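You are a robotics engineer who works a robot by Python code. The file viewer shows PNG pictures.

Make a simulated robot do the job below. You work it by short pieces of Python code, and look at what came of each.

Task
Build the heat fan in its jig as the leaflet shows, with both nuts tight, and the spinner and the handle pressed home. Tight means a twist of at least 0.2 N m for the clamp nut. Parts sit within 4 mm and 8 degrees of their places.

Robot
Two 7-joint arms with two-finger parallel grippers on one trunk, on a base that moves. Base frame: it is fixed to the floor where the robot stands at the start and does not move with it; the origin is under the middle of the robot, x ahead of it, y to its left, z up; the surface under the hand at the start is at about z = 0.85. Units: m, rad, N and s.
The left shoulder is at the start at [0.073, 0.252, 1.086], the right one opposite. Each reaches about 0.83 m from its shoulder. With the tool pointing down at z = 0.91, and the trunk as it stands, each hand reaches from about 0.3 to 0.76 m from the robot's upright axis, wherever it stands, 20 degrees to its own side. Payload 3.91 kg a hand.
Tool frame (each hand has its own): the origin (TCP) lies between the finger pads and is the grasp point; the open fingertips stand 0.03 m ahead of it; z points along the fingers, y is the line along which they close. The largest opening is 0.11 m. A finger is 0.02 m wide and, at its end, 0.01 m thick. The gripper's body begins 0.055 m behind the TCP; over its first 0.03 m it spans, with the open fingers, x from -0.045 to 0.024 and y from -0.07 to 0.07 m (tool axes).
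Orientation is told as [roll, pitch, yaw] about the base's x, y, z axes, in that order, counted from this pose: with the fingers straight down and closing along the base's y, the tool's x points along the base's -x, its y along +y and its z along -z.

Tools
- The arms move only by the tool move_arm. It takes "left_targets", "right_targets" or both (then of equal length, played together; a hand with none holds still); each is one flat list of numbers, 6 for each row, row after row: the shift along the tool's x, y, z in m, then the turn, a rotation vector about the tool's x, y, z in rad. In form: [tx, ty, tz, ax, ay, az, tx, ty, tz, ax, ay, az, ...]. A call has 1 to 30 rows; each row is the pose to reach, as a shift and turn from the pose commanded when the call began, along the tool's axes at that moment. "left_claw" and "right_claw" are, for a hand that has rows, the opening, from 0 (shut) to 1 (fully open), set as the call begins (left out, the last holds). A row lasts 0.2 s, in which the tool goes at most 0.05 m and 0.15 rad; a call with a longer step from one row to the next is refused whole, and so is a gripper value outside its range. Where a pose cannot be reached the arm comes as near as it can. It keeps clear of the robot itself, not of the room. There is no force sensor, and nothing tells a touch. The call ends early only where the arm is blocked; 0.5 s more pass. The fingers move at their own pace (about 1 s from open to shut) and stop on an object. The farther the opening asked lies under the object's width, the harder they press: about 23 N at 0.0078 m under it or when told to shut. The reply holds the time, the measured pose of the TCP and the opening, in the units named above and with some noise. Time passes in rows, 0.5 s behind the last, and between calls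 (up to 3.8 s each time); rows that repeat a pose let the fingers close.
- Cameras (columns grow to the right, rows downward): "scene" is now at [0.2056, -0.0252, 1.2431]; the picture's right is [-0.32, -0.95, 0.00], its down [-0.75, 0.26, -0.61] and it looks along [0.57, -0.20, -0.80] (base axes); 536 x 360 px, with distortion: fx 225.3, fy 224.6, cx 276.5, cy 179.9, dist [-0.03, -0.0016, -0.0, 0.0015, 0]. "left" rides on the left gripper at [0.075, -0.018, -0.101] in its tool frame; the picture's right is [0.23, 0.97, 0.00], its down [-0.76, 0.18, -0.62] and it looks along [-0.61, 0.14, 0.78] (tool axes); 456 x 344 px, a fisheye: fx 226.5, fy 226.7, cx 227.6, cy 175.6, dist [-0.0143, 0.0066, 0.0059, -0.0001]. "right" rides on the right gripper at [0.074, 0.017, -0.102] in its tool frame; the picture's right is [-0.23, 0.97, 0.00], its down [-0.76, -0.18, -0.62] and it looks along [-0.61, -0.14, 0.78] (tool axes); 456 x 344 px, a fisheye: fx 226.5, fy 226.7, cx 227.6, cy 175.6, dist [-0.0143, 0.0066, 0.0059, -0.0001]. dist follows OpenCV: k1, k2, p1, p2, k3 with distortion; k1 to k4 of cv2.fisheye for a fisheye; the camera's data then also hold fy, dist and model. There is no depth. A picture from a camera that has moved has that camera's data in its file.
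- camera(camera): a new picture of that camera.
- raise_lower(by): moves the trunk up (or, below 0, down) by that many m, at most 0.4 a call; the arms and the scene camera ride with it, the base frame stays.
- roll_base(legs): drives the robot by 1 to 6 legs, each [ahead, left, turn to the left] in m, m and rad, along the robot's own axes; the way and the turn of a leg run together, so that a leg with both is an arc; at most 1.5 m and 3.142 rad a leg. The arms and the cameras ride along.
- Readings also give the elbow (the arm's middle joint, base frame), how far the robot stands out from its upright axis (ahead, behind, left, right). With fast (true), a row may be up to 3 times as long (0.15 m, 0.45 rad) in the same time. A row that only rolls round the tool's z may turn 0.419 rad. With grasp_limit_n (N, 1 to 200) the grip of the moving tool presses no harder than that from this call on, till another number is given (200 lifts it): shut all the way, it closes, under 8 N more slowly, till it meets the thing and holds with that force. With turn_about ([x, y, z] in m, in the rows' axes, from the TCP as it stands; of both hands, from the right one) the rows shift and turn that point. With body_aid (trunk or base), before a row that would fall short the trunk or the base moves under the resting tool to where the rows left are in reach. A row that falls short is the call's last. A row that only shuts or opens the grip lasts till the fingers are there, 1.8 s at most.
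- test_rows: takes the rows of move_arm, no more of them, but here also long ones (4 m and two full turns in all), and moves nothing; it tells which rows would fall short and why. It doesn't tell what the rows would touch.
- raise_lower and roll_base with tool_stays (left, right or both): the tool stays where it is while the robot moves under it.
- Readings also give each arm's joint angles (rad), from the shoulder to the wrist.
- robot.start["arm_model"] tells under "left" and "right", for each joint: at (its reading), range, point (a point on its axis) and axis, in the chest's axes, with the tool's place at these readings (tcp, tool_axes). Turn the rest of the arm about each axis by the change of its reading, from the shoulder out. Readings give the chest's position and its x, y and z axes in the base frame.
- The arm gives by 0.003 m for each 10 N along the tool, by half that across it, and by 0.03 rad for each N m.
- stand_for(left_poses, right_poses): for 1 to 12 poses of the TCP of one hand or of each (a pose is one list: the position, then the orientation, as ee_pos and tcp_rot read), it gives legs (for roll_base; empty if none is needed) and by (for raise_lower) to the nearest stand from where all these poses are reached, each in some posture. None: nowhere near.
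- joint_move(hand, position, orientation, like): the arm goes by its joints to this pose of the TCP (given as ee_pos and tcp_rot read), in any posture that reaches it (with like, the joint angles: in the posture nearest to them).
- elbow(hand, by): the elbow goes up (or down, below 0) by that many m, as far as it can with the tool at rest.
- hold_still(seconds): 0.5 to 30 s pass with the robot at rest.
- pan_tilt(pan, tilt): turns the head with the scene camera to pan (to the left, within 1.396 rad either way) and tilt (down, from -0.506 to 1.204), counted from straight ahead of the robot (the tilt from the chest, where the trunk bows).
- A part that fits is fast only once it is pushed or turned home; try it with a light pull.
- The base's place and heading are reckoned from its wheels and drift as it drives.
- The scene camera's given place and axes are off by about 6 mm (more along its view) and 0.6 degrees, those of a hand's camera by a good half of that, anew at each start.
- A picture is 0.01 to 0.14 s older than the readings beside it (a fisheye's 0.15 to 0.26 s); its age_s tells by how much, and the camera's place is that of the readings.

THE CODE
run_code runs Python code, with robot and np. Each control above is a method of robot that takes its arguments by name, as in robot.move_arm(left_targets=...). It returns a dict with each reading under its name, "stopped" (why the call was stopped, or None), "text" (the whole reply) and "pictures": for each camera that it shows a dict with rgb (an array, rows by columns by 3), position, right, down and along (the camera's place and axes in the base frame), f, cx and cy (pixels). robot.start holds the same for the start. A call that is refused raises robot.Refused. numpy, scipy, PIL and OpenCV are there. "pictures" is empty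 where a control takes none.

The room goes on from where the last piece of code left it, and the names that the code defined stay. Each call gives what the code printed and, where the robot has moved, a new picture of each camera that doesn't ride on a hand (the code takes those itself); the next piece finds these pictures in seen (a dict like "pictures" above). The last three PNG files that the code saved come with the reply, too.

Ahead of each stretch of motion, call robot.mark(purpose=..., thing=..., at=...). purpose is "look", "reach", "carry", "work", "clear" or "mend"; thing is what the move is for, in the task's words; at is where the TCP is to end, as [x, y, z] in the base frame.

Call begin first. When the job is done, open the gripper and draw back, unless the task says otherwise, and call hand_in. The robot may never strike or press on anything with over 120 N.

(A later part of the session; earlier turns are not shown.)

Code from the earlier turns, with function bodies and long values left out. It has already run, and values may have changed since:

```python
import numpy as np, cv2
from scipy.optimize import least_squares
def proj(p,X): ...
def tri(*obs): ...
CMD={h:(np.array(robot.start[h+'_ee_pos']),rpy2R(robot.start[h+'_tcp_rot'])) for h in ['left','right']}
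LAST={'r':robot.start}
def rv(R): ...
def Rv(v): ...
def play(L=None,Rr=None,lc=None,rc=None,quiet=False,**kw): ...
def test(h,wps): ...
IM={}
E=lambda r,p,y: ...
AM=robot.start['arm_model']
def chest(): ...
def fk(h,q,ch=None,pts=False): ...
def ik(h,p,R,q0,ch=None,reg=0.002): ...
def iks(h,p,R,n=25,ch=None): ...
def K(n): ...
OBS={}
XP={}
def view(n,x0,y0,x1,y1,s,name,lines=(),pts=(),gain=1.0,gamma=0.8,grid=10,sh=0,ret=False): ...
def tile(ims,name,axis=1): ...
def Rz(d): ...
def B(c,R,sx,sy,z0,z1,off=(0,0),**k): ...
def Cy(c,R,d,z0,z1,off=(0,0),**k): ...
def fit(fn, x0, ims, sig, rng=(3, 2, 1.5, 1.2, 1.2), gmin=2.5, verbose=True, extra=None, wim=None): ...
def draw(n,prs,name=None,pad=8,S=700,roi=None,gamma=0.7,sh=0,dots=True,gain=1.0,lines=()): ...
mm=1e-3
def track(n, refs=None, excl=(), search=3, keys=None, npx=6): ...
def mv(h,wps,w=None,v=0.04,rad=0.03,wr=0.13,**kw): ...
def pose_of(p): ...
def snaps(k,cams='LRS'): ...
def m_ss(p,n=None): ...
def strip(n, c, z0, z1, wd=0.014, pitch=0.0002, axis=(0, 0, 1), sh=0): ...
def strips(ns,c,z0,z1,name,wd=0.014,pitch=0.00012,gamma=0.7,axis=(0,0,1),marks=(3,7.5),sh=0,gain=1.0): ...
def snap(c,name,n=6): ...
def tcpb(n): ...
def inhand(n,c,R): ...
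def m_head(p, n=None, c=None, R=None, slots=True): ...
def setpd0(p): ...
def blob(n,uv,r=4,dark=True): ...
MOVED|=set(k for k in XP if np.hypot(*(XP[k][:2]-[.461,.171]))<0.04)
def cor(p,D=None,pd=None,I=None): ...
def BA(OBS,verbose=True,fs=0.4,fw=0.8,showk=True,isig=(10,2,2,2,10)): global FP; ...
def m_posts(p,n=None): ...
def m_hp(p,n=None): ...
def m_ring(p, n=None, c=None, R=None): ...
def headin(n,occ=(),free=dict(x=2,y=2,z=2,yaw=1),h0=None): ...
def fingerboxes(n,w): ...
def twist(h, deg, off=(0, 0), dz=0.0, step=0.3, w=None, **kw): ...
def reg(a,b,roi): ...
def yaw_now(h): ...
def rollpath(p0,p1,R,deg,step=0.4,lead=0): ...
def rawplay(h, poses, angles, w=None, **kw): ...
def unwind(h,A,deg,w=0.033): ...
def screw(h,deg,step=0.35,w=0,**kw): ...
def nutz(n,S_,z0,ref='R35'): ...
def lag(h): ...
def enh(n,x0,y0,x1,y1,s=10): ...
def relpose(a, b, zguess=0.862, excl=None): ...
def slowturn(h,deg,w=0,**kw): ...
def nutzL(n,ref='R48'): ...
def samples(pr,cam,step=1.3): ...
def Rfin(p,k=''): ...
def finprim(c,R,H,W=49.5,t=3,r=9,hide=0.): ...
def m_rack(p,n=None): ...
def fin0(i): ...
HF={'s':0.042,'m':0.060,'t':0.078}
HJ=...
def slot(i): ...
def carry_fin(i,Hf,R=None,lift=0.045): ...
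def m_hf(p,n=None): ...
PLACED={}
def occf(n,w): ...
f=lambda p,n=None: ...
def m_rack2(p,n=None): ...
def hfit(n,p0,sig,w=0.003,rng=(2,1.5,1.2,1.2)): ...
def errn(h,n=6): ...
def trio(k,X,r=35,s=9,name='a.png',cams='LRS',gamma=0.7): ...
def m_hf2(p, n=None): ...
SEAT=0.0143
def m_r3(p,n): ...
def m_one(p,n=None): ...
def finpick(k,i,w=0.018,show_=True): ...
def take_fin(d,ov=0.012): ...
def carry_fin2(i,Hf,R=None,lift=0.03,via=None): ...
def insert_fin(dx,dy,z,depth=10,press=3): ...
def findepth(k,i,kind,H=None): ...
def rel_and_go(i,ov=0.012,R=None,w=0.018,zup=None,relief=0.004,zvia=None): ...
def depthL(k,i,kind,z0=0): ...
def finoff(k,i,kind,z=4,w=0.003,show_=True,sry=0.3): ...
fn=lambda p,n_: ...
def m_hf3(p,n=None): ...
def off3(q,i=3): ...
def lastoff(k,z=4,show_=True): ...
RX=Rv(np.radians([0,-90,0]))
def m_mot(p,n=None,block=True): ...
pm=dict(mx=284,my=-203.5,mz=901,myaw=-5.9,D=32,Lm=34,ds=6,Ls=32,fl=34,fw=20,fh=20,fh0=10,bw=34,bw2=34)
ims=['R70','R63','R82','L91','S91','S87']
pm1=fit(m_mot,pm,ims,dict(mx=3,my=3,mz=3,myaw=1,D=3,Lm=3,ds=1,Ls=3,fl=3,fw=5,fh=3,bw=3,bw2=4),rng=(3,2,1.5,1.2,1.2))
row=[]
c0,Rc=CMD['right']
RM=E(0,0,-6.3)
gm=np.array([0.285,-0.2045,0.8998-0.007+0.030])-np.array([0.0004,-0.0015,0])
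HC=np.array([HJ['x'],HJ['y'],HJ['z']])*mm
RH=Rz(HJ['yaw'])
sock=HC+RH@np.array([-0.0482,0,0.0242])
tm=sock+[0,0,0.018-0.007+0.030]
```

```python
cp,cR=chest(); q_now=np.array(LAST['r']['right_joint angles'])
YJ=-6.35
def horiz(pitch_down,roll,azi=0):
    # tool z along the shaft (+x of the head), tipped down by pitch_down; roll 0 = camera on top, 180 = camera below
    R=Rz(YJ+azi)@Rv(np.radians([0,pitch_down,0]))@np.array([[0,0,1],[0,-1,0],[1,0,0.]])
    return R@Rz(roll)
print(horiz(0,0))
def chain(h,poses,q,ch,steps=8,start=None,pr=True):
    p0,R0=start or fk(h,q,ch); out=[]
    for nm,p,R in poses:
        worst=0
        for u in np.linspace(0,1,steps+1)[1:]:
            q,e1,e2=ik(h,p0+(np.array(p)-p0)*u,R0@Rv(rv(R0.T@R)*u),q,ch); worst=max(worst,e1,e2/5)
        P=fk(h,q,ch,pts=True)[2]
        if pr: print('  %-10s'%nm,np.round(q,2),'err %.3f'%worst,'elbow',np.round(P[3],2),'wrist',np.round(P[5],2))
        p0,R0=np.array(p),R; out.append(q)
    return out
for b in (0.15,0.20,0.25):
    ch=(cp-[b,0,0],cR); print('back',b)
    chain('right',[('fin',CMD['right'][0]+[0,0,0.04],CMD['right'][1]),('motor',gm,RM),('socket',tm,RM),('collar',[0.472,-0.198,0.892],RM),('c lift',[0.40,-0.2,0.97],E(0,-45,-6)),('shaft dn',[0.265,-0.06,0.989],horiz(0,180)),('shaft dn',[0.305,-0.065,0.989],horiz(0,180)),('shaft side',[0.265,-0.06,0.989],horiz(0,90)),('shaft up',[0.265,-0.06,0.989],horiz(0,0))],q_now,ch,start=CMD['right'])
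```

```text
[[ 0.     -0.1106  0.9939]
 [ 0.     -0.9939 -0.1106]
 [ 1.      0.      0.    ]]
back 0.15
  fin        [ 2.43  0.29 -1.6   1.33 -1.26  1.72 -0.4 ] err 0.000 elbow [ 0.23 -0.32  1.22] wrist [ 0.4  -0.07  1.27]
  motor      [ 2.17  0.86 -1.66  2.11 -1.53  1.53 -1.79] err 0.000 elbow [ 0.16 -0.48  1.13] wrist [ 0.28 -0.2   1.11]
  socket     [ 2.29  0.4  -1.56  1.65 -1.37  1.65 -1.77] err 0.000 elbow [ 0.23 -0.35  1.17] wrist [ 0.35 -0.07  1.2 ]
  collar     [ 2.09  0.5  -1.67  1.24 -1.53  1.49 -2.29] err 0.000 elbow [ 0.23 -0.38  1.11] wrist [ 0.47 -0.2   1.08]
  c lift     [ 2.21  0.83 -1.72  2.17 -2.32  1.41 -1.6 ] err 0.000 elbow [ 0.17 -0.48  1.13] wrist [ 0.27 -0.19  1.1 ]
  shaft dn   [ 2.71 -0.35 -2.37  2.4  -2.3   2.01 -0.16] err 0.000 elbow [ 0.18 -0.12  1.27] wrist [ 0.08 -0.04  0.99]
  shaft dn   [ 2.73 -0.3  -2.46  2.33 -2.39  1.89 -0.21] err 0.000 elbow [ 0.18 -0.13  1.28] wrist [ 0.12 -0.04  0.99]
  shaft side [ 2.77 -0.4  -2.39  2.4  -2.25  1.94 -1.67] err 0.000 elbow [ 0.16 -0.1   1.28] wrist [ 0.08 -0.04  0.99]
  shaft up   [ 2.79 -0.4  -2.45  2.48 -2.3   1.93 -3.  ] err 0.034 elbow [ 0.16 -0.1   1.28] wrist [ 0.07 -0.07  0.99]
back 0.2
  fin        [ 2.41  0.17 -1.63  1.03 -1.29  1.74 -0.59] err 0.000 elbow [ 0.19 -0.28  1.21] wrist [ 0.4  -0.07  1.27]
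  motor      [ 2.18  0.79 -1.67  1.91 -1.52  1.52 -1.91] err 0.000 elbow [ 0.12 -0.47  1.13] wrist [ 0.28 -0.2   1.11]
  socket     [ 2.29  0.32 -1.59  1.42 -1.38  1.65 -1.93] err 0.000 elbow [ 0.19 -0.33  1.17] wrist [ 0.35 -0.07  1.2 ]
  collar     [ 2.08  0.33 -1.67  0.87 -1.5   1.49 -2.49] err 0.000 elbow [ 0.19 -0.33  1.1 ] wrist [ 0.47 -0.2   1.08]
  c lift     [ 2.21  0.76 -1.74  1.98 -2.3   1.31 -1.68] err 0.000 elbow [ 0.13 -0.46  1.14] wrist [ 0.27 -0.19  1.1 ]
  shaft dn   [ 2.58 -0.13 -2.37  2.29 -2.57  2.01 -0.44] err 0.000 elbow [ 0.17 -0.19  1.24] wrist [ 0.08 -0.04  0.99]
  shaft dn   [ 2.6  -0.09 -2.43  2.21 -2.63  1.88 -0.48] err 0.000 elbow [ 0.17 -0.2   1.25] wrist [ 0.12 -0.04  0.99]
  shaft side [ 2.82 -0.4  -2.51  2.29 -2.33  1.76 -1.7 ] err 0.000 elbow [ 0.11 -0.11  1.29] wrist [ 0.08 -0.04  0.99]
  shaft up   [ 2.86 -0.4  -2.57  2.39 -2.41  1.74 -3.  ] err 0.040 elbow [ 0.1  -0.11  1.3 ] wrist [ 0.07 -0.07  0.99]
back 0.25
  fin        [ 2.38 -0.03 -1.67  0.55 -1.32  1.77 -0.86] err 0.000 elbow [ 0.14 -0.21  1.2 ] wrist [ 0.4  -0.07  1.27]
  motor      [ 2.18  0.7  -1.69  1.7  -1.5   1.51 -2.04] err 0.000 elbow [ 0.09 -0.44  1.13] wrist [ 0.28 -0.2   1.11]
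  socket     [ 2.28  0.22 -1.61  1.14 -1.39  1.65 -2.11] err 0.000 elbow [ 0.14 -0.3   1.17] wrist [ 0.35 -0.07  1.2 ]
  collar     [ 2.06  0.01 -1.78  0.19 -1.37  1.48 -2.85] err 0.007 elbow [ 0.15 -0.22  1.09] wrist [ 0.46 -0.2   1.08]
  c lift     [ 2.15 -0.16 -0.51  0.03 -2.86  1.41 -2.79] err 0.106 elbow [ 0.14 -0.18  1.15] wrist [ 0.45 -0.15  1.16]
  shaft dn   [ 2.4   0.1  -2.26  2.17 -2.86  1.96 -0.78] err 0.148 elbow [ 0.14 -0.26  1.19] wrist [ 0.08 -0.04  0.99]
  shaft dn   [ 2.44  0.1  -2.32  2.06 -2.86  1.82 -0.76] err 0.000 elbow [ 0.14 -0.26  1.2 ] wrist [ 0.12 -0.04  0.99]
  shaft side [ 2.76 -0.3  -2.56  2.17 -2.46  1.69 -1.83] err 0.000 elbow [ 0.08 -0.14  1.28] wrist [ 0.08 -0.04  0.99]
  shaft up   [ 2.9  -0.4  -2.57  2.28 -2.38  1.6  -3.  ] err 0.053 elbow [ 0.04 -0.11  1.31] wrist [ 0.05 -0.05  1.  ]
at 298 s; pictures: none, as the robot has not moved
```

```python
rg=np.array(AM['right']['range'])
def ikm(h,p,R,q0,ch):
    # solution near q0 that keeps away from the joint ends
    rg=np.array(AM[h]['range']); q0=np.clip(q0,rg[:,0]+1e-3,rg[:,1]-1e-3)
    def f(q):
        a,b=fk(h,q,ch); mg=np.minimum(q-rg[:,0],rg[:,1]-q)
        return np.r_[(a-p)*10,rv(b@R.T)*2,0.004*(q-q0),0.03*np.maximum(0,0.45-mg)]
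    s=least_squares(f,q0,bounds=(rg[:,0],rg[:,1])); a,b=fk(h,s.x,ch)
    return s.x,np.linalg.norm(a-p)+np.linalg.norm(rv(b@R.T))/5,np.minimum(s.x-rg[:,0],rg[:,1]-s.x).min()
def shaftR(th,roll=90): # part axis along the shaft, hand tilted by th toward its camera side
    return horiz(0,roll)@Rv(np.radians([0,-th,0]))
def pickR(th,yaw): return E(0,0,yaw)@Rv(np.radians([0,-th,0]))
print(pickR(20,0)[:,2],shaftR(20)[:,2])
TIP=HC+RH@np.array([-0.094,0,0.0422]); print('tip',TIP); XD=RH[:,0]
for th in (0,12,20):
  for b,l,yw in ((0.2,0,0),(0.22,0,0),(0.22,-0.06,0),(0.22,0.05,0),(0.2,0.0,-12),(0.22,0.06,-15)):
    Rb=Rz(yw); ch=(Rb@cp+[-b,l,0],Rb@cR); s='th %d b %.2f l %.2f yaw %d:'%(th,b,l,yw)
    R=pickR(th,-6); q,e,m=ikm('right',np.array([0.472,-0.198,0.863])-R[:,2]*0.03,R,np.array([2.1,.4,-1.67,1.0,-1.5,1.5,-2.3]),ch); s+=' collar e%.3f q4 %.2f'%(e,q[3])
    for roll in (90,135):
        R=shaftR(th,roll); q,e,m=ikm('right',TIP-XD*0.012-R[:,2]*0.03,R,np.array([2.5,0.1,-2.2,2.2,-2.4,1.7,-1.7]),ch); s+=' | e%.3f m%.2f '%(e,m)+str(np.round(q,2))
    print(s)
```

```text
[ 0.342   0.     -0.9397] [ 0.9718  0.236  -0.    ]
tip [ 0.3069 -0.0648  0.9894]
th 0 b 0.20 l 0.00 yaw 0: collar e0.000 q4 0.87 | e0.000 m0.03 [ 2.62 -0.17 -2.4   2.29 -2.53  1.97 -1.96] | e0.000 m0.03 [ 2.61 -0.16 -2.39  2.29 -2.53  1.98 -1.18]
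th 0 b 0.22 l 0.00 yaw 0: collar e0.000 q4 0.66 | e0.000 m0.08 [ 2.61 -0.13 -2.41  2.25 -2.58  1.93 -2.01] | e0.000 m0.08 [ 2.61 -0.13 -2.41  2.25 -2.58  1.93 -1.23]
th 0 b 0.22 l -0.06 yaw 0: collar e0.000 q4 0.53 | e0.000 m0.09 [ 2.57 -0.23 -2.31  2.09 -2.51  1.92 -2.1 ] | e0.000 m0.08 [ 2.56 -0.23 -2.3   2.09 -2.52  1.93 -1.32]
th 0 b 0.22 l 0.05 yaw 0: collar e0.000 q4 0.69 | e0.000 m0.04 [ 2.65 -0.05 -2.53  2.35 -2.66  1.92 -1.94] | e0.000 m0.04 [ 2.64 -0.05 -2.52  2.35 -2.67  1.92 -1.16]
th 0 b 0.20 l 0.00 yaw -12: collar e0.017 q4 0.19 | e0.000 m0.13 [ 2.59 -0.27 -2.3   2.14 -2.65  1.85 -2.11] | e0.000 m0.14 [ 2.58 -0.26 -2.3   2.14 -2.66  1.86 -1.33]
th 0 b 0.22 l 0.06 yaw -15: collar e0.049 q4 0.19 | e0.000 m0.05 [ 2.6  -0.15 -2.39  2.16 -2.81  1.75 -2.12] | e0.000 m0.05 [ 2.59 -0.15 -2.39  2.16 -2.82  1.75 -1.34]
th 12 b 0.20 l 0.00 yaw 0: collar e0.000 q4 1.21 | e0.000 m0.05 [ 2.66 -0.11 -2.51  2.4  -2.8   1.89 -1.95] | e0.008 m0.00 [ 2.64 -0.27 -2.57  2.32 -2.68  2.01 -1.04]
th 12 b 0.22 l 0.00 yaw 0: collar e0.000 q4 1.07 | e0.000 m0.01 [ 2.65 -0.07 -2.52  2.34 -2.85  1.84 -1.99] | e0.002 m0.00 [ 2.58 -0.17 -2.57  2.27 -2.81  2.01 -1.15]
th 12 b 0.22 l -0.06 yaw 0: collar e0.000 q4 1.01 | e0.000 m0.12 [ 2.61 -0.17 -2.39  2.21 -2.74  1.82 -2.07] | e0.000 m0.03 [ 2.57 -0.29 -2.46  2.13 -2.71  1.97 -1.21]
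th 12 b 0.22 l 0.05 yaw 0: collar e0.000 q4 1.10 | e0.022 m0.00 [ 2.67  0.03 -2.57  2.42 -2.86  1.84 -1.99] | e0.026 m0.00 [ 2.59 -0.02 -2.57  2.35 -2.86  2.01 -1.2 ]
th 12 b 0.20 l 0.00 yaw -12: collar e0.000 q4 0.78 | e0.000 m0.00 [ 2.67 -0.24 -2.42  2.23 -2.86  1.72 -2.01] | e0.000 m0.00 [ 2.59 -0.33 -2.47  2.16 -2.86  1.91 -1.21]
th 12 b 0.22 l 0.06 yaw -15: collar e0.003 q4 0.21 | e0.017 m0.00 [ 2.79 -0.3  -2.57  2.22 -2.86  1.58 -1.83] | e0.018 m0.00 [ 2.67 -0.32 -2.57  2.16 -2.86  1.79 -1.09]
th 20 b 0.20 l 0.00 yaw 0: collar e0.000 q4 1.38 | e0.019 m0.00 [ 2.73 -0.14 -2.57  2.43 -2.86  1.81 -1.89] | e0.037 m0.00 [ 2.61 -0.18 -2.57  2.33 -2.86  2.01 -1.16]
th 20 b 0.22 l 0.00 yaw 0: collar e0.000 q4 1.26 | e0.025 m0.00 [ 2.73 -0.11 -2.57  2.38 -2.86  1.75 -1.92] | e0.033 m0.00 [ 2.58 -0.17 -2.57  2.27 -2.86  2.01 -1.17]
th 20 b 0.22 l -0.06 yaw 0: collar e0.000 q4 1.20 | e0.000 m0.00 [ 2.7  -0.2  -2.51  2.27 -2.86  1.72 -1.95] | e0.004 m0.00 [ 2.56 -0.32 -2.57  2.14 -2.83  2.01 -1.15]
th 20 b 0.22 l 0.05 yaw 0: collar e0.000 q4 1.28 | e0.054 m0.00 [ 2.73  0.03 -2.57  2.45 -2.86  1.76 -1.98] | e0.062 m0.00 [ 2.6  -0.04 -2.57  2.35 -2.86  2.01 -1.2 ]
th 20 b 0.20 l 0.00 yaw -12: collar e0.000 q4 1.03 | e0.013 m0.00 [ 2.85 -0.4  -2.55  2.27 -2.86  1.6  -1.74] | e0.019 m0.00 [ 2.63 -0.4  -2.55  2.16 -2.86  1.93 -1.1 ]
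th 20 b 0.22 l 0.06 yaw -15: collar e0.000 q4 0.76 | e0.051 m0.00 [ 2.85 -0.32 -2.57  2.24 -2.86  1.52 -1.8 ] | e0.052 m0.00 [ 2.66 -0.35 -2.57  2.15 -2.86  1.85 -1.08]
at 298 s; pictures: none, as the robot has not moved
```

```python
for b,l,yw,th in ((0.22,0,0,0),(0.22,0.1,0,0),(0.24,0.0,0,15)):
    Rb=Rz(yw); ch=(Rb@cp+[-b,l,0],Rb@cR); R=shaftR(th,90); print(b,l,yw,th)
    sol=iks('right',TIP-XD*0.012-R[:,2]*0.03,R,n=40,ch=ch)
    out=[]
    for q in sol:
        P=fk('right',q,ch,pts=True)[2]; mg=np.minimum(q-rg[:,0],rg[:,1]-q)[:6].min(); out.append((P[3][2],q,P[3],mg))
    for z,q,el,mg in sorted(out,key=lambda a:a[0]): print('  ',np.round(q,2),'elbow',np.round(el,2),'m %.2f'%mg)
P=fk('right',q_now,pts=True)[2]; print(np.linalg.norm(P[3]-P[1]),np.linalg.norm(P[5]-P[3]),P)
```

```text
0.22 0 0 0
   [ 0.55 -0.2  -0.69  2.25  2.12  1.01  2.1 ] elbow [-0.12 -0.17  0.78] m 0.20
   [ 0.53 -0.22 -0.68  2.25  2.12  0.98  2.08] elbow [-0.12 -0.16  0.79] m 0.18
   [ 0.9   0.13 -0.96  2.25  2.22  1.44  2.41] elbow [-0.01 -0.27  0.8 ] m 0.27
   [ 0.39 -0.4  -0.59  2.25  2.13  0.78  1.92] elbow [-0.16 -0.11  0.81] m 0.00
   [ 0.39 -0.4  -0.59  2.25 -1.01 -0.78 -1.23] elbow [-0.16 -0.11  0.81] m 0.00
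   [ 0.39 -0.4  -0.59  2.25 -1.01 -0.78 -1.23] elbow [-0.16 -0.11  0.81] m 0.00
   [ 0.39 -0.4  -0.59  2.25 -1.01 -0.78 -1.23] elbow [-0.16 -0.11  0.81] m 0.00
   [ 0.39 -0.4  -0.59  2.25 -1.01 -0.78 -1.23] elbow [-0.16 -0.11  0.81] m 0.00
   [ 0.39 -0.4  -0.59  2.25 -1.01 -0.78 -1.23] elbow [-0.16 -0.11  0.81] m 0.00
   [ 1.12  0.26 -1.15  2.25 -0.81 -1.65 -0.56] elbow [ 0.05 -0.31  0.84] m 0.27
   [ 1.18  0.28 -1.2   2.25 -0.78 -1.69 -0.51] elbow [ 0.06 -0.32  0.86] m 0.27
   [ 1.34  0.33 -1.33  2.25 -0.7  -1.8  -0.39] elbow [ 0.09 -0.33  0.89] m 0.20
   [ 1.71  0.35 -1.66  2.25 -0.43 -2.01 -0.06] elbow [ 0.15 -0.34  0.99] m 0.00
   [ 2.5  -0.02 -2.33  2.25 -2.71  2.01 -2.17] elbow [ 0.16 -0.22  1.22] m 0.00
   [ 2.5  -0.02 -2.33  2.25 -2.71  2.01 -2.17] elbow [ 0.16 -0.22  1.22] m 0.00
   [ 2.82 -0.4  -2.55  2.25  0.78 -1.7   1.43] elbow [ 0.09 -0.11  1.29] m 0.00
   [ 2.82 -0.4  -2.55  2.25  0.78 -1.7   1.43] elbow [ 0.09 -0.11  1.29] m 0.00
0.22 0.1 0 0
   [ 0.54  0.05 -0.49  2.43  2.43  1.04  2.05] elbow [-0.11 -0.15  0.77] m 0.08
   [ 0.58  0.1  -0.52  2.43  2.42  1.08  2.11] elbow [-0.1  -0.17  0.78] m 0.08
   [ 0.42 -0.23 -0.35  2.43 -0.61 -0.84 -1.41] elbow [-0.15 -0.06  0.78] m 0.08
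   [ 0.39 -0.32 -0.32  2.43 -0.56 -0.78 -1.53] elbow [-0.16 -0.04  0.79] m 0.08
   [ 0.37 -0.38 -0.3   2.43 -0.51 -0.75 -1.61] elbow [-0.17 -0.02  0.8 ] m 0.02
   [ 0.36 -0.4  -0.29  2.43 -0.5  -0.74 -1.64] elbow [-0.17 -0.01  0.8 ] m 0.00
   [ 0.36 -0.4  -0.29  2.43 -0.5  -0.74 -1.64] elbow [-0.17 -0.01  0.8 ] m 0.00
   [ 0.36 -0.4  -0.29  2.43 -0.5  -0.74 -1.64] elbow [-0.17 -0.01  0.8 ] m 0.00
   [ 0.36 -0.4  -0.29  2.43  2.64  0.74  1.5 ] elbow [-0.17 -0.01  0.8 ] m 0.00
   [ 0.96  0.53 -0.92  2.43  2.45  1.48  2.58] elbow [-0.   -0.3   0.84] m 0.08
   [ 1.24  0.66 -1.2   2.43 -0.62 -1.65 -0.34] elbow [ 0.04 -0.33  0.9 ] m 0.08
   [ 1.26  0.67 -1.22  2.43 -0.61 -1.66 -0.32] elbow [ 0.05 -0.34  0.91] m 0.08
   [ 1.29  0.67 -1.24  2.43 -0.6  -1.67 -0.3 ] elbow [ 0.05 -0.34  0.91] m 0.08
   [ 1.88  0.69 -1.84  2.43  2.77  1.9  -3.  ] elbow [ 0.12 -0.34  1.04] m 0.08
   [-1.15  2.49  1.18  2.43 -0.3  -1.94  0.24] elbow [ 0.13 -0.33  1.07] m 0.00
   [-1.15  2.49  1.18  2.43 -0.3  -1.94  0.24] elbow [ 0.13 -0.33  1.07] m 0.00
   [-1.11  2.5   1.14  2.43  2.86  1.95 -2.86] elbow [ 0.13 -0.33  1.08] m 0.00
   [ 2.16  0.58 -2.13  2.43 -0.19 -1.98  0.42] elbow [ 0.14 -0.31  1.11] m 0.03
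   [ 2.58  0.19 -2.57  2.43  0.23 -1.97  1.06] elbow [ 0.15 -0.2   1.24] m 0.00
   [ 2.59  0.19 -2.57  2.43  0.23 -1.97  1.06] elbow [ 0.15 -0.2   1.24] m 0.00
0.24 0.0 0 15
   [ 0.52 -0.21 -0.47  2.31 -0.45 -0.83 -1.45] elbow [-0.14 -0.17  0.78] m 0.19
   [ 0.52 -0.22 -0.47  2.31 -0.45 -0.83 -1.46] elbow [-0.14 -0.17  0.78] m 0.18
   [ 0.51 -0.23 -0.46  2.31 -0.44 -0.82 -1.48] elbow [-0.14 -0.16  0.78] m 0.17
   [ 0.73  0.12 -0.68  2.31  2.57  1.04  2.15] elbow [-0.07 -0.27  0.79] m 0.21
   [ 0.46 -0.33 -0.42  2.31 -0.37 -0.77 -1.63] elbow [-0.16 -0.13  0.79] m 0.07
   [ 0.45 -0.35 -0.41  2.31  2.78  0.76  1.48] elbow [-0.16 -0.13  0.8 ] m 0.05
   [ 0.43 -0.4  -0.39  2.31 -0.32 -0.75 -1.74] elbow [-0.17 -0.11  0.8 ] m 0.00
   [ 0.43 -0.4  -0.39  2.31 -0.32 -0.75 -1.74] elbow [-0.17 -0.11  0.8 ] m 0.00
   [ 1.06  0.41 -1.    2.31  2.57  1.29  2.56] elbow [ 0.01 -0.36  0.85] m 0.21
   [ 1.33  0.52 -1.26  2.31 -0.52 -1.44 -0.33] elbow [ 0.06 -0.39  0.91] m 0.21
   [ 1.36  0.53 -1.29  2.31 -0.51 -1.46 -0.3 ] elbow [ 0.06 -0.39  0.91] m 0.21
   [ 1.47  0.55 -1.4   2.31 -0.49 -1.51 -0.22] elbow [ 0.08 -0.4   0.94] m 0.21
   [ 2.26  0.38 -2.18  2.31 -0.15 -1.76  0.52] elbow [ 0.15 -0.35  1.15] m 0.21
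   [ 2.61  0.05 -2.52  2.31  0.14 -1.76  1.04] elbow [ 0.13 -0.25  1.25] m 0.05
   [ 2.66 -0.03 -2.57  2.31  0.19 -1.75  1.13] elbow [ 0.12 -0.23  1.27] m 0.00
   [ 2.66 -0.03 -2.57  2.31  0.19 -1.75  1.13] elbow [ 0.12 -0.23  1.27] m 0.00
0.33419034980305373 0.3086335983723025 [[ 0.0694 -0.1816  1.1059]
 [ 0.0694 -0.2516  1.1059]
 [ 0.1529 -0.296   1.138 ]
 [ 0.3601 -0.3728  1.2179]
 [ 0.3922 -0.2761  1.231 ]
 [ 0.4012 -0.0674  1.2359]
 [ 0.4014 -0.0674  1.1809]]
at 298 s; pictures: none, as the robot has not moved
```

```python
def shaftR2(th,phi,camside=1):
    # hand leans out by th toward the radial direction phi (0 = above, 90 = right); camera on that side (1) or opposite (-1)
    return horiz(0,phi if camside>0 else phi+180)@Rv(np.radians([0,-th*camside,0]))
for b,l in ((0.22,0.0),(0.20,0.0),(0.25,0.0)):
    ch=(cp+[-b,l,0],cR)
    for th in (0,12,20,30):
        for phi in ((0,30,60,90) if th else (60,)):
            R=shaftR2(th,phi,-1); s='b %.2f th %d phi %d'%(b,th,phi)
            for q0 in ([2.4,0.1,-2.1,2.2,-2.4,1.7,0.],[1.6,0.4,-1.5,2.2,-0.4,-1.6,2.5]):
                q,e,m=ikm('right',TIP-XD*0.012-R[:,2]*0.03,R,np.array(q0),ch); s+=' | e%.3f m%.2f '%(e,m)+str(np.round(q,2))
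            print(s)
```

```text
b 0.22 th 0 phi 60 | e0.000 m0.08 [ 2.6  -0.13 -2.41  2.25 -2.59  1.93  0.6 ] | e0.000 m0.27 [ 1.06  0.23 -1.09  2.25 -0.85 -1.59  2.01]
b 0.22 th 12 phi 0 | e0.000 m0.23 [ 2.63  0.03 -2.27  2.28 -2.51  1.76 -0.61] | e0.000 m0.23 [ 0.95  0.04 -0.88  2.28 -0.73 -1.64  0.67]
b 0.22 th 12 phi 30 | e0.000 m0.18 [ 2.64  0.06 -2.32  2.34 -2.65  1.73 -0.08] | e0.000 m0.18 [ 1.04  0.19 -0.94  2.34 -0.58 -1.62  1.32]
b 0.22 th 12 phi 60 | e0.000 m0.07 [ 2.65  0.03 -2.42  2.36 -2.79  1.75  0.51] | e0.000 m0.15 [ 1.2   0.39 -1.13  2.36 -0.51 -1.6   2.09]
b 0.22 th 12 phi 90 | e0.000 m0.00 [ 2.64 -0.05 -2.51  2.35 -2.86  1.84  1.13] | e0.000 m0.17 [ 1.07  0.39 -1.07  2.34 -0.65 -1.41  2.57]
b 0.22 th 20 phi 0 | e0.000 m0.23 [ 2.61  0.14 -2.16  2.28 -2.44  1.68 -0.76] | e0.000 m0.23 [ 2.58  0.16 -2.13  2.28  0.69 -1.7   2.36]
b 0.22 th 20 phi 30 | e0.000 m0.14 [ 2.59  0.25 -2.21  2.37 -2.69  1.61 -0.27] | e0.000 m0.14 [ 2.33  0.39 -1.98  2.37  0.33 -1.73  2.58]
b 0.22 th 20 phi 60 | e0.000 m0.00 [ 2.79  0.   -2.53  2.41 -2.86  1.54  0.64] | e0.000 m0.10 [ 1.49  0.56 -1.32  2.41 -0.23 -1.59  2.34]
b 0.22 th 20 phi 90 | e0.025 m0.00 [ 2.73 -0.11 -2.57  2.38 -2.86  1.75  1.23] | e0.000 m0.13 [ 1.04  0.48 -1.    2.39 -0.52 -1.24  2.57]
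b 0.22 th 30 phi 0 | e0.000 m0.26 [ 2.56  0.26 -2.02  2.25 -2.31  1.6  -0.94] | e0.000 m0.26 [ 2.54  0.27 -1.99  2.25  0.82 -1.62  2.18]
b 0.22 th 30 phi 30 | e0.000 m0.13 [ 2.56  0.42 -2.11  2.38 -2.62  1.41 -0.47] | e0.000 m0.13 [ 2.16  0.55 -1.72  2.38  0.42 -1.6   2.31]
b 0.22 th 30 phi 60 | e0.026 m0.00 [ 2.92  0.01 -2.57  2.43 -2.86  1.3   0.68] | e0.000 m0.08 [ 1.67  0.7  -1.4   2.44  0.01 -1.39  2.45]
b 0.22 th 30 phi 90 | e0.067 m0.00 [ 2.8  -0.13 -2.57  2.41 -2.86  1.66  1.25] | e0.000 m0.11 [ 1.03  0.6  -0.93  2.4  -0.35 -1.01  2.57]
b 0.20 th 0 phi 60 | e0.000 m0.03 [ 2.61 -0.16 -2.39  2.29 -2.54  1.98  0.65] | e0.000 m0.22 [ 0.99  0.2  -1.09  2.29 -0.91 -1.59  1.95]
b 0.20 th 12 phi 0 | e0.000 m0.18 [ 2.64 -0.   -2.26  2.33 -2.47  1.81 -0.56] | e0.000 m0.18 [ 0.9   0.01 -0.9   2.33 -0.79 -1.65  0.64]
b 0.20 th 12 phi 30 | e0.000 m0.13 [ 2.65  0.02 -2.32  2.39 -2.61  1.78 -0.03] | e0.000 m0.13 [ 0.95  0.15 -0.93  2.39 -0.65 -1.62  1.24]
b 0.20 th 12 phi 60 | e0.000 m0.10 [ 2.66 -0.01 -2.41  2.41 -2.75  1.81  0.56] | e0.000 m0.10 [ 1.1   0.34 -1.09  2.41 -0.58 -1.6   2.  ]
b 0.20 th 12 phi 90 | e0.000 m0.05 [ 2.65 -0.09 -2.5   2.4  -2.82  1.9   1.17] | e0.000 m0.12 [ 1.06  0.39 -1.11  2.4  -0.69 -1.46  2.57]
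b 0.20 th 20 phi 0 | e0.000 m0.18 [ 2.63  0.11 -2.15  2.33 -2.4   1.71 -0.7 ] | e0.000 m0.18 [ 2.61  0.12 -2.14  2.33  0.73 -1.73  2.43]
b 0.20 th 20 phi 30 | e0.000 m0.09 [ 2.61  0.21 -2.22  2.42 -2.66  1.66 -0.21] | e0.000 m0.09 [ 0.9   0.05 -0.78  2.42 -0.5  -1.64  1.06]
b 0.20 th 20 phi 60 | e0.000 m0.00 [ 2.74  0.05 -2.47  2.46 -2.86  1.63  0.57] | e0.000 m0.05 [ 1.31  0.5  -1.19  2.46 -0.31 -1.6   2.18]
b 0.20 th 20 phi 90 | e0.019 m0.00 [ 2.73 -0.14 -2.57  2.43 -2.86  1.81  1.26] | e0.000 m0.07 [ 1.03  0.49 -1.04  2.44 -0.56 -1.29  2.57]
b 0.20 th 30 phi 0 | e0.000 m0.21 [ 2.59  0.23 -2.02  2.3  -2.28  1.63 -0.88] | e0.000 m0.21 [ 2.56  0.25 -2.    2.31  0.85 -1.65  2.24]
b 0.20 th 30 phi 30 | e0.000 m0.08 [ 2.56  0.4  -2.09  2.44 -2.61  1.47 -0.43] | e0.000 m0.08 [ 2.29  0.5  -1.85  2.44  0.46 -1.61  2.46]
b 0.20 th 30 phi 60 | e0.023 m0.00 [ 2.94 -0.03 -2.57  2.49 -2.86  1.36  0.74] | e0.000 m0.02 [ 1.65  0.69 -1.41  2.5  -0.01 -1.46  2.45]
b 0.20 th 30 phi 90 | e0.060 m0.00 [ 2.8  -0.16 -2.57  2.47 -2.86  1.73  1.29] | e0.000 m0.05 [ 1.    0.61 -0.96  2.46 -0.39 -1.05  2.57]
b 0.25 th 0 phi 60 | e0.000 m0.14 [ 2.59 -0.08 -2.42  2.17 -2.65  1.85  0.54] | e0.000 m0.35 [ 1.16  0.26 -1.11  2.17 -0.76 -1.59  2.09]
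b 0.25 th 12 phi 0 | e0.000 m0.29 [ 2.61  0.07 -2.28  2.2  -2.56  1.69 -0.68] | e0.000 m0.26 [ 2.52  0.13 -2.21  2.2   0.52 -1.75  2.36]
b 0.25 th 12 phi 30 | e0.000 m0.15 [ 2.6   0.12 -2.32  2.25 -2.71  1.66 -0.16] | e0.000 m0.26 [ 1.19  0.27 -1.    2.25 -0.46 -1.63  1.46]
b 0.25 th 12 phi 60 | e0.000 m0.01 [ 2.61  0.1  -2.41  2.28 -2.85  1.67  0.43] | e0.000 m0.24 [ 1.38  0.45 -1.23  2.28 -0.4  -1.59  2.25]
b 0.25 th 12 phi 90 | e0.001 m0.00 [ 2.67 -0.07 -2.57  2.26 -2.86  1.73  1.17] | e0.000 m0.25 [ 1.08  0.37 -1.01  2.26 -0.61 -1.33  2.57]
b 0.25 th 20 phi 0 | e0.000 m0.32 [ 2.58  0.18 -2.16  2.2  -2.48  1.62 -0.84] | e0.000 m0.32 [ 2.54  0.2  -2.13  2.2   0.63 -1.65  2.27]
b 0.25 th 20 phi 30 | e0.000 m0.14 [ 2.56  0.28 -2.21  2.28 -2.72  1.52 -0.34] | e0.000 m0.23 [ 2.28  0.43 -1.95  2.28  0.3  -1.64  2.5 ]
b 0.25 th 20 phi 60 | e0.005 m0.00 [ 2.8  -0.   -2.57  2.32 -2.86  1.44  0.64] | e0.000 m0.19 [ 1.64  0.59 -1.42  2.32 -0.16 -1.52  2.46]
b 0.25 th 20 phi 90 | e0.033 m0.00 [ 2.73 -0.08 -2.57  2.29 -2.86  1.65  1.18] | e0.000 m0.21 [ 1.07  0.47 -0.96  2.3  -0.47 -1.17  2.57]
b 0.25 th 30 phi 0 | e0.000 m0.35 [ 2.53  0.28 -2.02  2.16 -2.34  1.54 -1.03] | e0.000 m0.35 [ 2.46  0.31 -1.95  2.16  0.76 -1.59  2.06]
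b 0.25 th 30 phi 30 | e0.000 m0.23 [ 2.56  0.43 -2.12  2.29 -2.63  1.32 -0.51] | e0.000 m0.23 [ 1.95  0.57 -1.52  2.29  0.35 -1.57  2.09]
b 0.25 th 30 phi 60 | e0.030 m0.00 [ 2.69  0.36 -2.34  2.33 -2.86  1.23  0.2 ] | e0.000 m0.17 [ 1.69  0.7  -1.39  2.34  0.04 -1.3   2.44]
b 0.25 th 30 phi 90 | e0.074 m0.00 [ 2.79 -0.08 -2.57  2.32 -2.86  1.55  1.19] | e0.000 m0.20 [ 1.07  0.59 -0.91  2.31 -0.3  -0.95  2.57]
at 298 s; pictures: none, as the robot has not moved
```

```python
ch=(cp+[-0.21,0,0],cR)
ql=np.array(LAST['r']['left_joint angles'])
for b in (0.07,0.14,0.21):
    ql,e1,e2=ik('left',CMD['left'][0],CMD['left'][1],ql,(cp+[-b,0,0],cR)); print('left',b,np.round(ql,2),e1,e2)
c0,Rc=CMD['right']
robot.mark(purpose='clear',thing='tall fin',at=[float(c0[0]),float(c0[1]),1.084])
ps=[(c0+[0,0,0.004*f],Rc) for f in (0.6,1,1)]
play(Rr=ps,rc=0.058/0.11,quiet=True)
robot.mark(purpose='reach',thing='motor',at=[float(v) for v in gm])
pre=np.array([gm[0]+0.21,gm[1],0.970])
mv('right',[([c0[0],c0[1],1.088],Rc,0.025),([c0[0]+0.035,c0[1]-0.06,1.085],E(0,0,-75)),(pre+[0,0,0.03],E(0,0,-15)),(pre,RM,0.025)],rad=0.015)
snaps(92)
tile([IM[c+'92']['rgb'].astype(np.uint8) for c in 'LR'],'a.png')
```

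```text
left 0.07 [ 1.64  0.92 -1.09  1.86  2.44 -1.07  0.41] 2.968122766973974e-07 1.9270756261469293e-06
left 0.14 [ 1.71  0.76 -1.1   1.54  2.44 -1.22  0.34] 3.923392940557834e-07 2.395252514972851e-06
left 0.21 [ 1.79  0.57 -1.12  1.14  2.44 -1.39  0.23] 6.641977296870039e-07 3.7331779483890534e-06
right t 302.1 pos [ 0.4939 -0.2052  0.9697] err mm [-0.7 -2.2 -0.3] rot err [ 0.0021  0.0008 -0.003 ] open 0.0583 q [2.178, 0.773, -1.536, 1.857, -1.473, 1.649, -1.939]
at 302 s; pictures: scene, a.png
```

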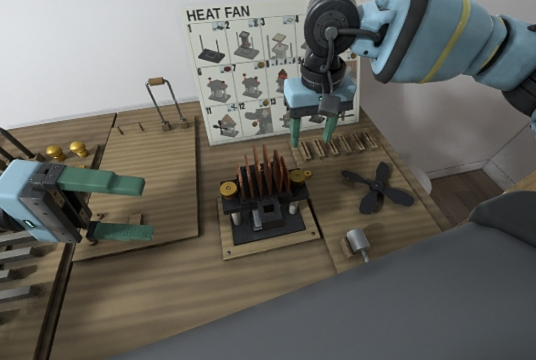

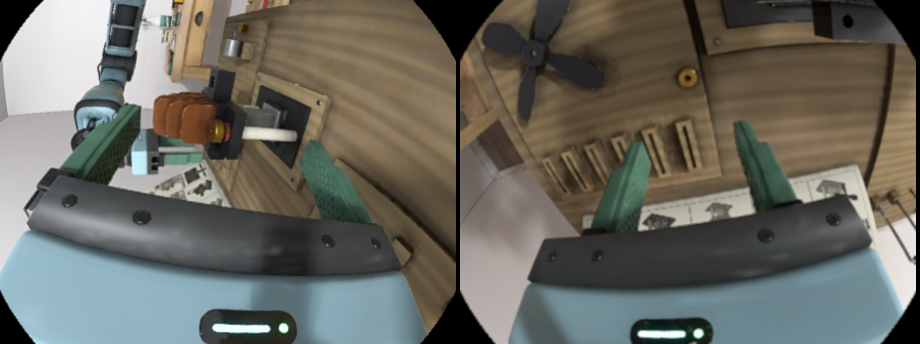

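```python
def m_fins(p,n=None):
    hc,hR=pose_of(p)
    return m_head(p)+[Cy(hc,hR,0.026,0.018,0.030,off=(0,s*0.056),occ=True) for s in (1,-1)]+[finprim(hc+hR@np.array([0,(i-2.5)*0.014,SEAT+p.get('d%d'%i,0)*mm]),hR,HF[k]*1e3,W=49.6) for i,k in PLACED.items()]
q0=dict(HJ); q0.update({'d%d'%i:0. for i in range(6)})
qf=fit(m_fins,q0,['L92','S92'],dict(x=1,y=1,z=1,**{'d%d'%i:2 for i in range(6)}),rng=(2,1.5,1.2,1.2))
row=[]
for n,r in (('L92',44),('S92',44)):
    uv=proj(K(n),slot(3)+[0,0,0.03])[0]; row.append(draw(n,m_fins(qf),None,S=700,roi=(uv[0]-r,uv[1]-r,uv[0]+r,uv[1]+r),dots=(n[0]=='L')))
tile(row,'a.png')
row=[]
for n,r,s in (('R92',16,14),('R64',16,14),('S92',10,22),('R63',12,18)):
    uv=proj(K(n),np.array([0.472,-0.198,0.865]))[0]; row.append(view(n,uv[0]-r,uv[1]-r,uv[0]+r,uv[1]+r,s,None,ret=True,gamma=0.7,grid=5))
tile(row,'b.png')
row=[]
for n,r,s in (('R92',30,10),('R87',30,10),('R63',30,10)):
    uv=proj(K(n),np.array([0.384,-0.317,0.875]))[0]; row.append(view(n,uv[0]-r,uv[1]-r,uv[0]+r,uv[1]+r,s,None,ret=True,gamma=0.5))
tile(row,'c.png')
```

```text
x=400.36(0.06) y=-75.53(0.05) z=947.51(0.09) d0=-2.40(0.85) d1=0.02(0.71) d2=1.82(0.21) d3=2.59(0.19) d4=0.54(0.30) d5=1.80(0.22) | n 1582 med 0.3
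at 302 s; pictures: a.png, b.png, c.png
```

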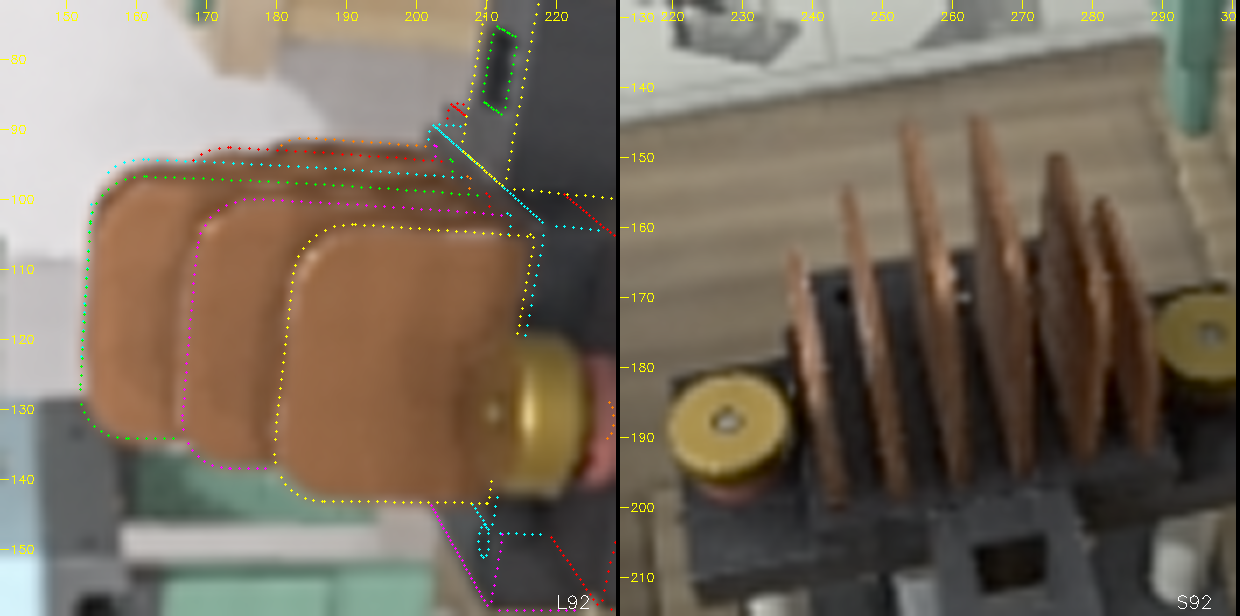

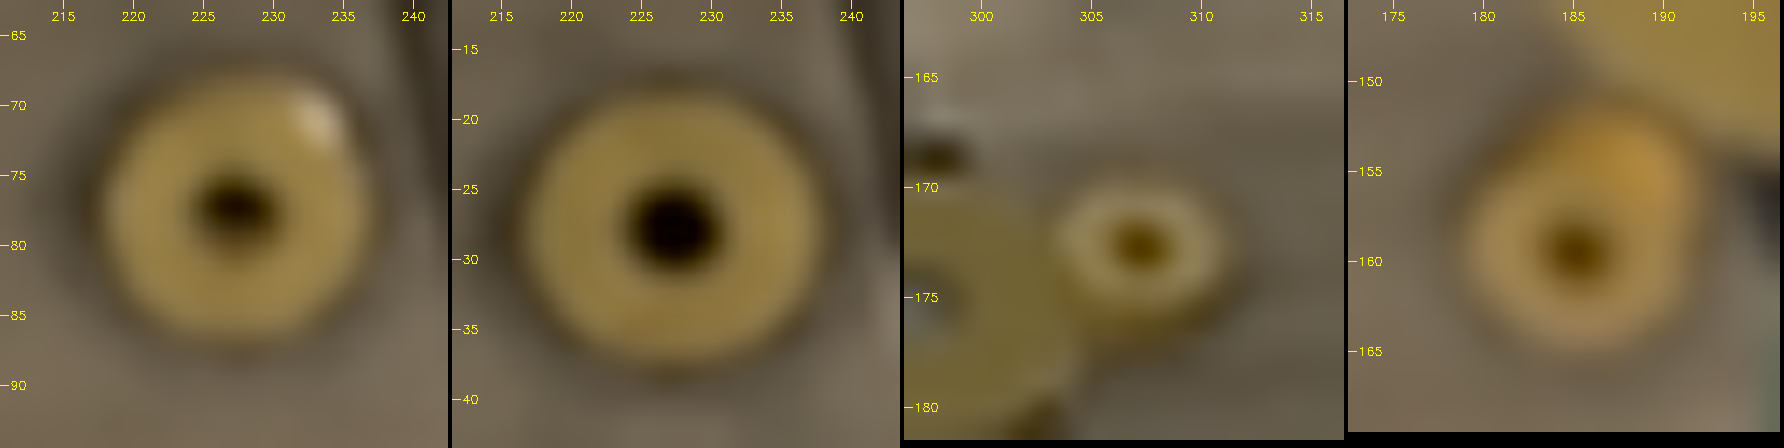

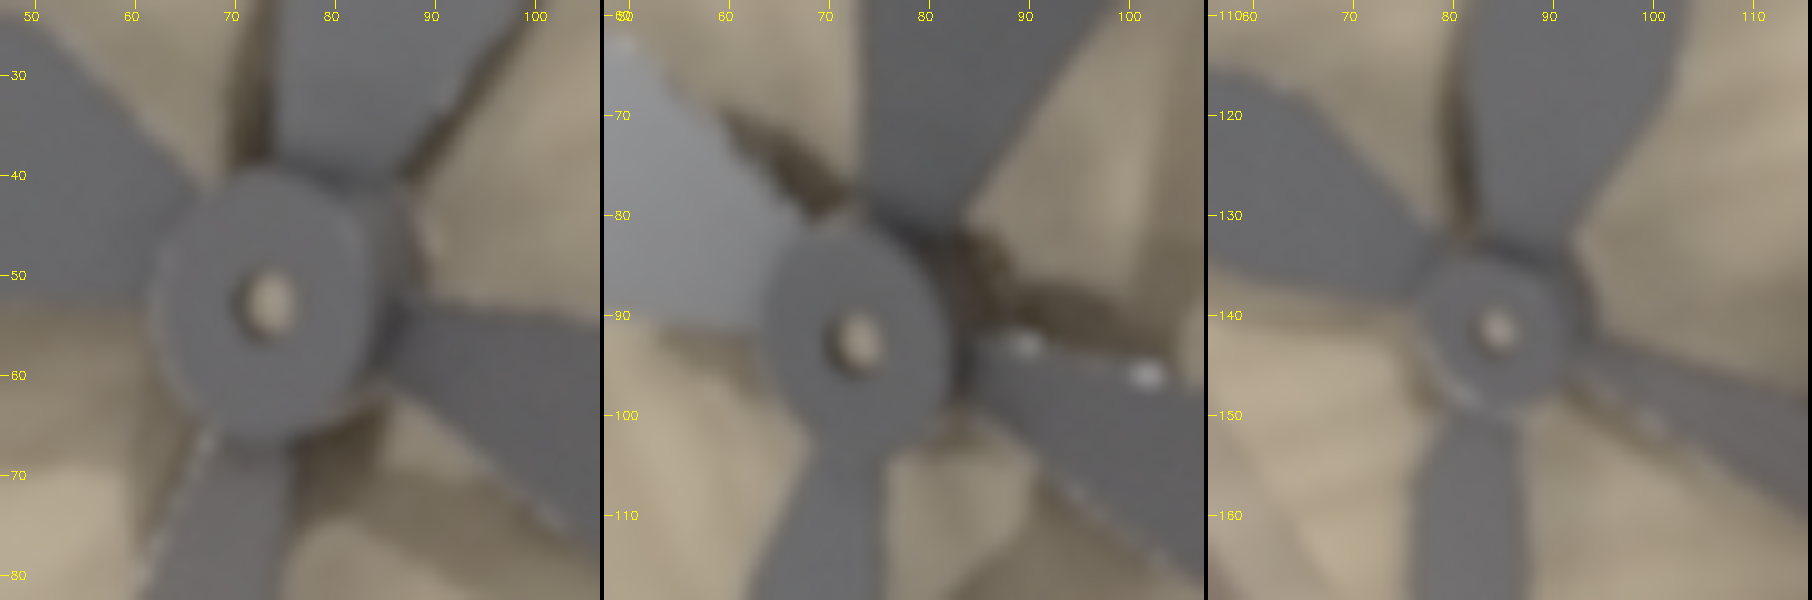

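```python
I3=np.eye(3)
def m_col(p,n=None):
    c=np.array([p['x'],p['y'],861])*mm
    return [Cy(c,I3,p['D']*mm,0,p['h']*mm)]+([Cy(c,I3,p['d']*mm,(p['h']-0.01)*mm,(p['h']+0.01)*mm)] if p.get('d') else [])
col=fit(m_col,dict(x=472,y=-198,D=16,h=8,d=5.6),['R92','R64','R81','R63','R70','R68','S92'],dict(x=3,y=3,D=2,h=3,d=1),rng=(3,2,1.5,1.2,1.2))
spi=fit(m_col,dict(x=228.8,y=-246.8,D=18,h=14,d=0),['R63','R70','R82','R76','L92','R66'],dict(x=3,y=3,D=2,h=3),rng=(3,2,1.5,1.2,1.2))
print('hub top',tri((K('R92'),np.array([73.0,52.8])),(K('R87'),np.array([72.7,92.8])),(K('R63'),np.array([84.4,141.5]))))
row=[draw(n,m_col(col),None,S=360) for n in ('R92','R64','R63','R68','S92')]
row2=[draw(n,m_col(spi),None,S=360) for n in ('R63','R70','R82','R76','L92')]
tile([tile(row,None),tile(row2,None)],'a.png',axis=0)
```

```text
x=471.23(0.05) y=-198.27(0.05) D=16.08(0.09) h=5.72(0.23) d=5.45(0.13) | n 474 med 0.22
x=229.70(0.17) y=-245.82(0.26) D=19.24(0.21) h=12.29(0.38) | n 262 med 0.32
hub top (array([ 0.3825, -0.316 ,  0.8828]), [0.4, 0.4, 0.3])
at 302 s; pictures: a.png
```

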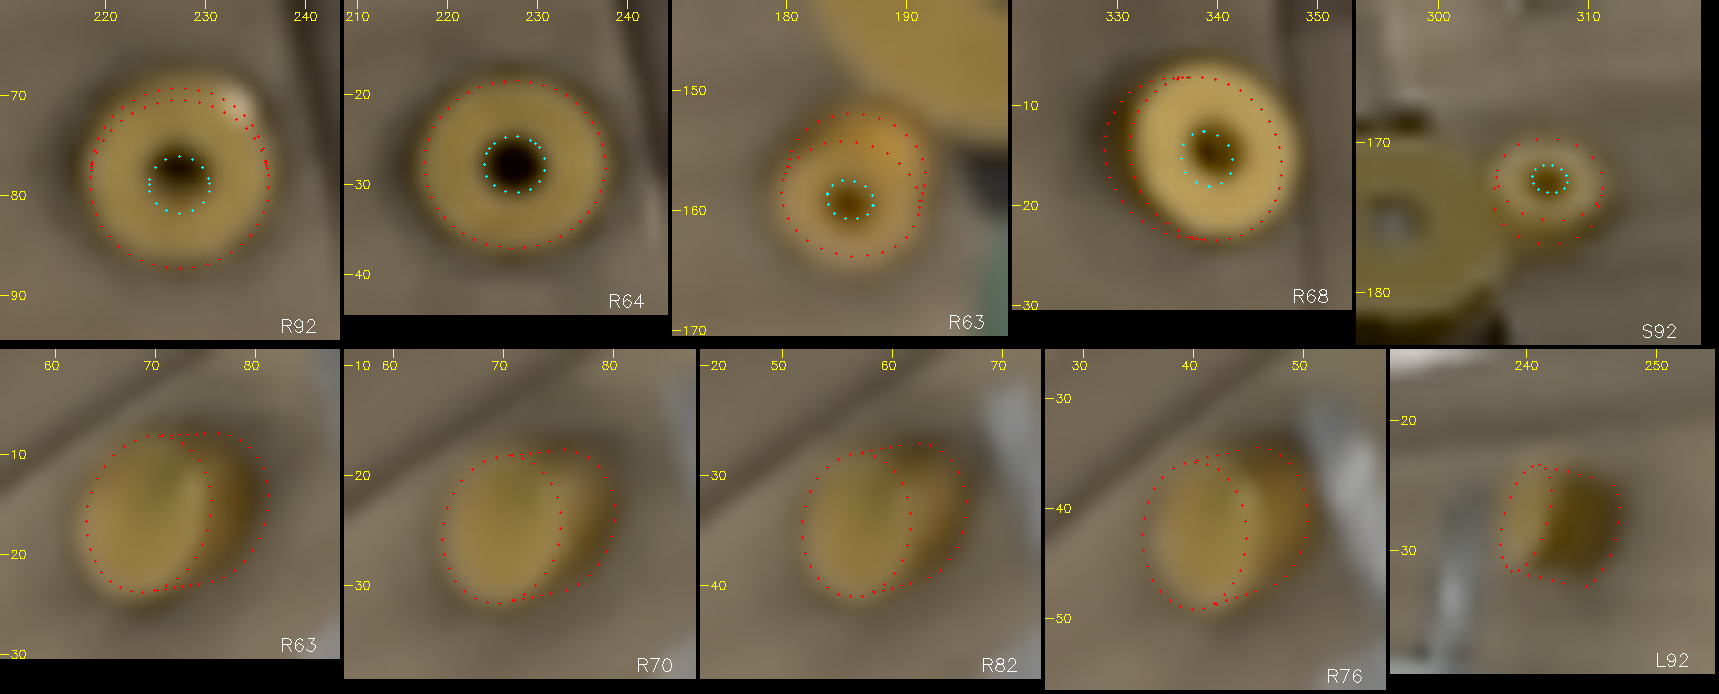

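```python
robot.mark(purpose='reach',thing='motor',at=[float(v) for v in gm])
r=robot.roll_base(legs=[[-0.21,0,0]],tool_stays='left'); LAST['r']=r
print(r['text'])
snaps(93)
tile([IM[c+'93']['rgb'].astype(np.uint8) for c in 'LR'],'a.png')
```

```text
time_s: 306.7
left_ee_pos: [0.3831, 0.1149, 1.0154]
left_tcp_rot: [-1.256, 0.003, -0.238]
left_opening: 0.1095
left_joint angles: [1.778, 0.564, -1.093, 1.138, 2.419, -1.398, 0.239]
left_elbow: [0.1469, 0.4075, 1.0354]
right_ee_pos: [0.2834, -0.2055, 0.9693]
right_tcp_rot: [0.002, 0.001, -0.113]
right_opening: 0.0583
right_joint angles: [2.175, 0.773, -1.538, 1.859, -1.475, 1.646, -1.937]
right_elbow: [0.1174, -0.4651, 1.1346]
trunk travel left (down, up): [-0.373, 0.142]
robot x, y, heading: [-0.2189, -0.0011, -0.001]
stands out: [0.692, 0.301, 0.485, 0.529]
chest position: [-0.1599, -0.0003, 1.1174]
chest axes: [[0.8734, 0.0006, -0.4869], [-0.0006, 1.0, 0.0001], [0.4869, 0.0003, 0.8734]]
head pan, tilt: [-0.33, 0.92]
at 307 s; pictures: scene, a.png
```

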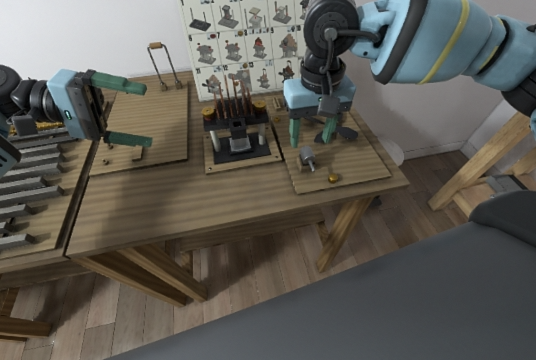

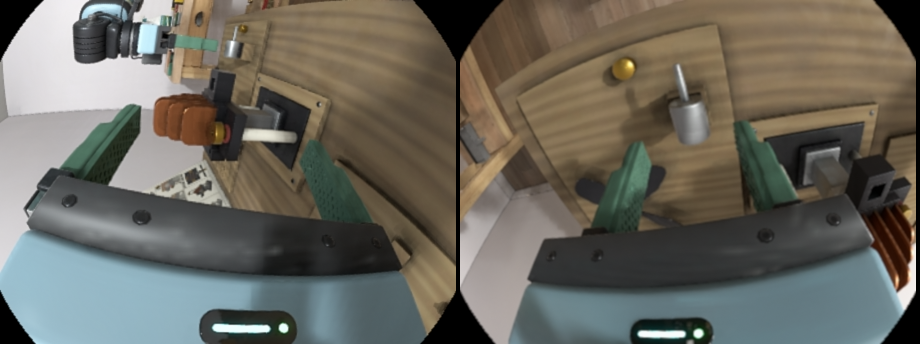

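```python
print(len(OBS),len(XP),list(XP)[:20],MOVED)
for n in ('L92','S92','R92','L93','S93','R93'):
    track(n,search=5)
```

```text
306 306 ['sFL', 'sFR', 'sNL', 'sNR', 'wN', 'wF', 'n1', 'n2', 'collar', 'prop', 'socket', 'hh1', 'hh2', 'col0', 'col1', 'col2', 'col3', 'mod0', 'mod1', 'mod2'] {'hL1_26', 'col3', 'hS2_70', 'hL1_69', 'hS2_17', 'mod3', 'hL4_68', 'col2', 'hL1_63', 'hL1_85', 'mod2', 'hL6_30', 'hL6_15', 'hL6_9', 'hS2_37', 'hL1_30', 'hL6_7', 'hL4_25', 'col0', 'hL4_39', 'hL3b_21', 'hL1_77', 'hL3b_48', 'hL4_0', 'hL4_61', 'hL1_95', 'hL4_20', 'hL1_31', 'hS2_20', 'hL6_10', 'mod0', 'hL3b_42', 'hL1_46', 'hL1_75', 'hS2_7', 'hS2_63', 'mod1', 'hL1_66', 'hL4_57', 'hL1_10', 'hL3b_25', 'col1', 'hL3b_43', 'hL4_10', 'hS2_32'}
L92 tracked 10
S92 tracked 98
R92 tracked 12
L93 tracked 12
S93 tracked 81
R93 tracked 5
at 307 s; pictures: none, as the robot has not moved
```

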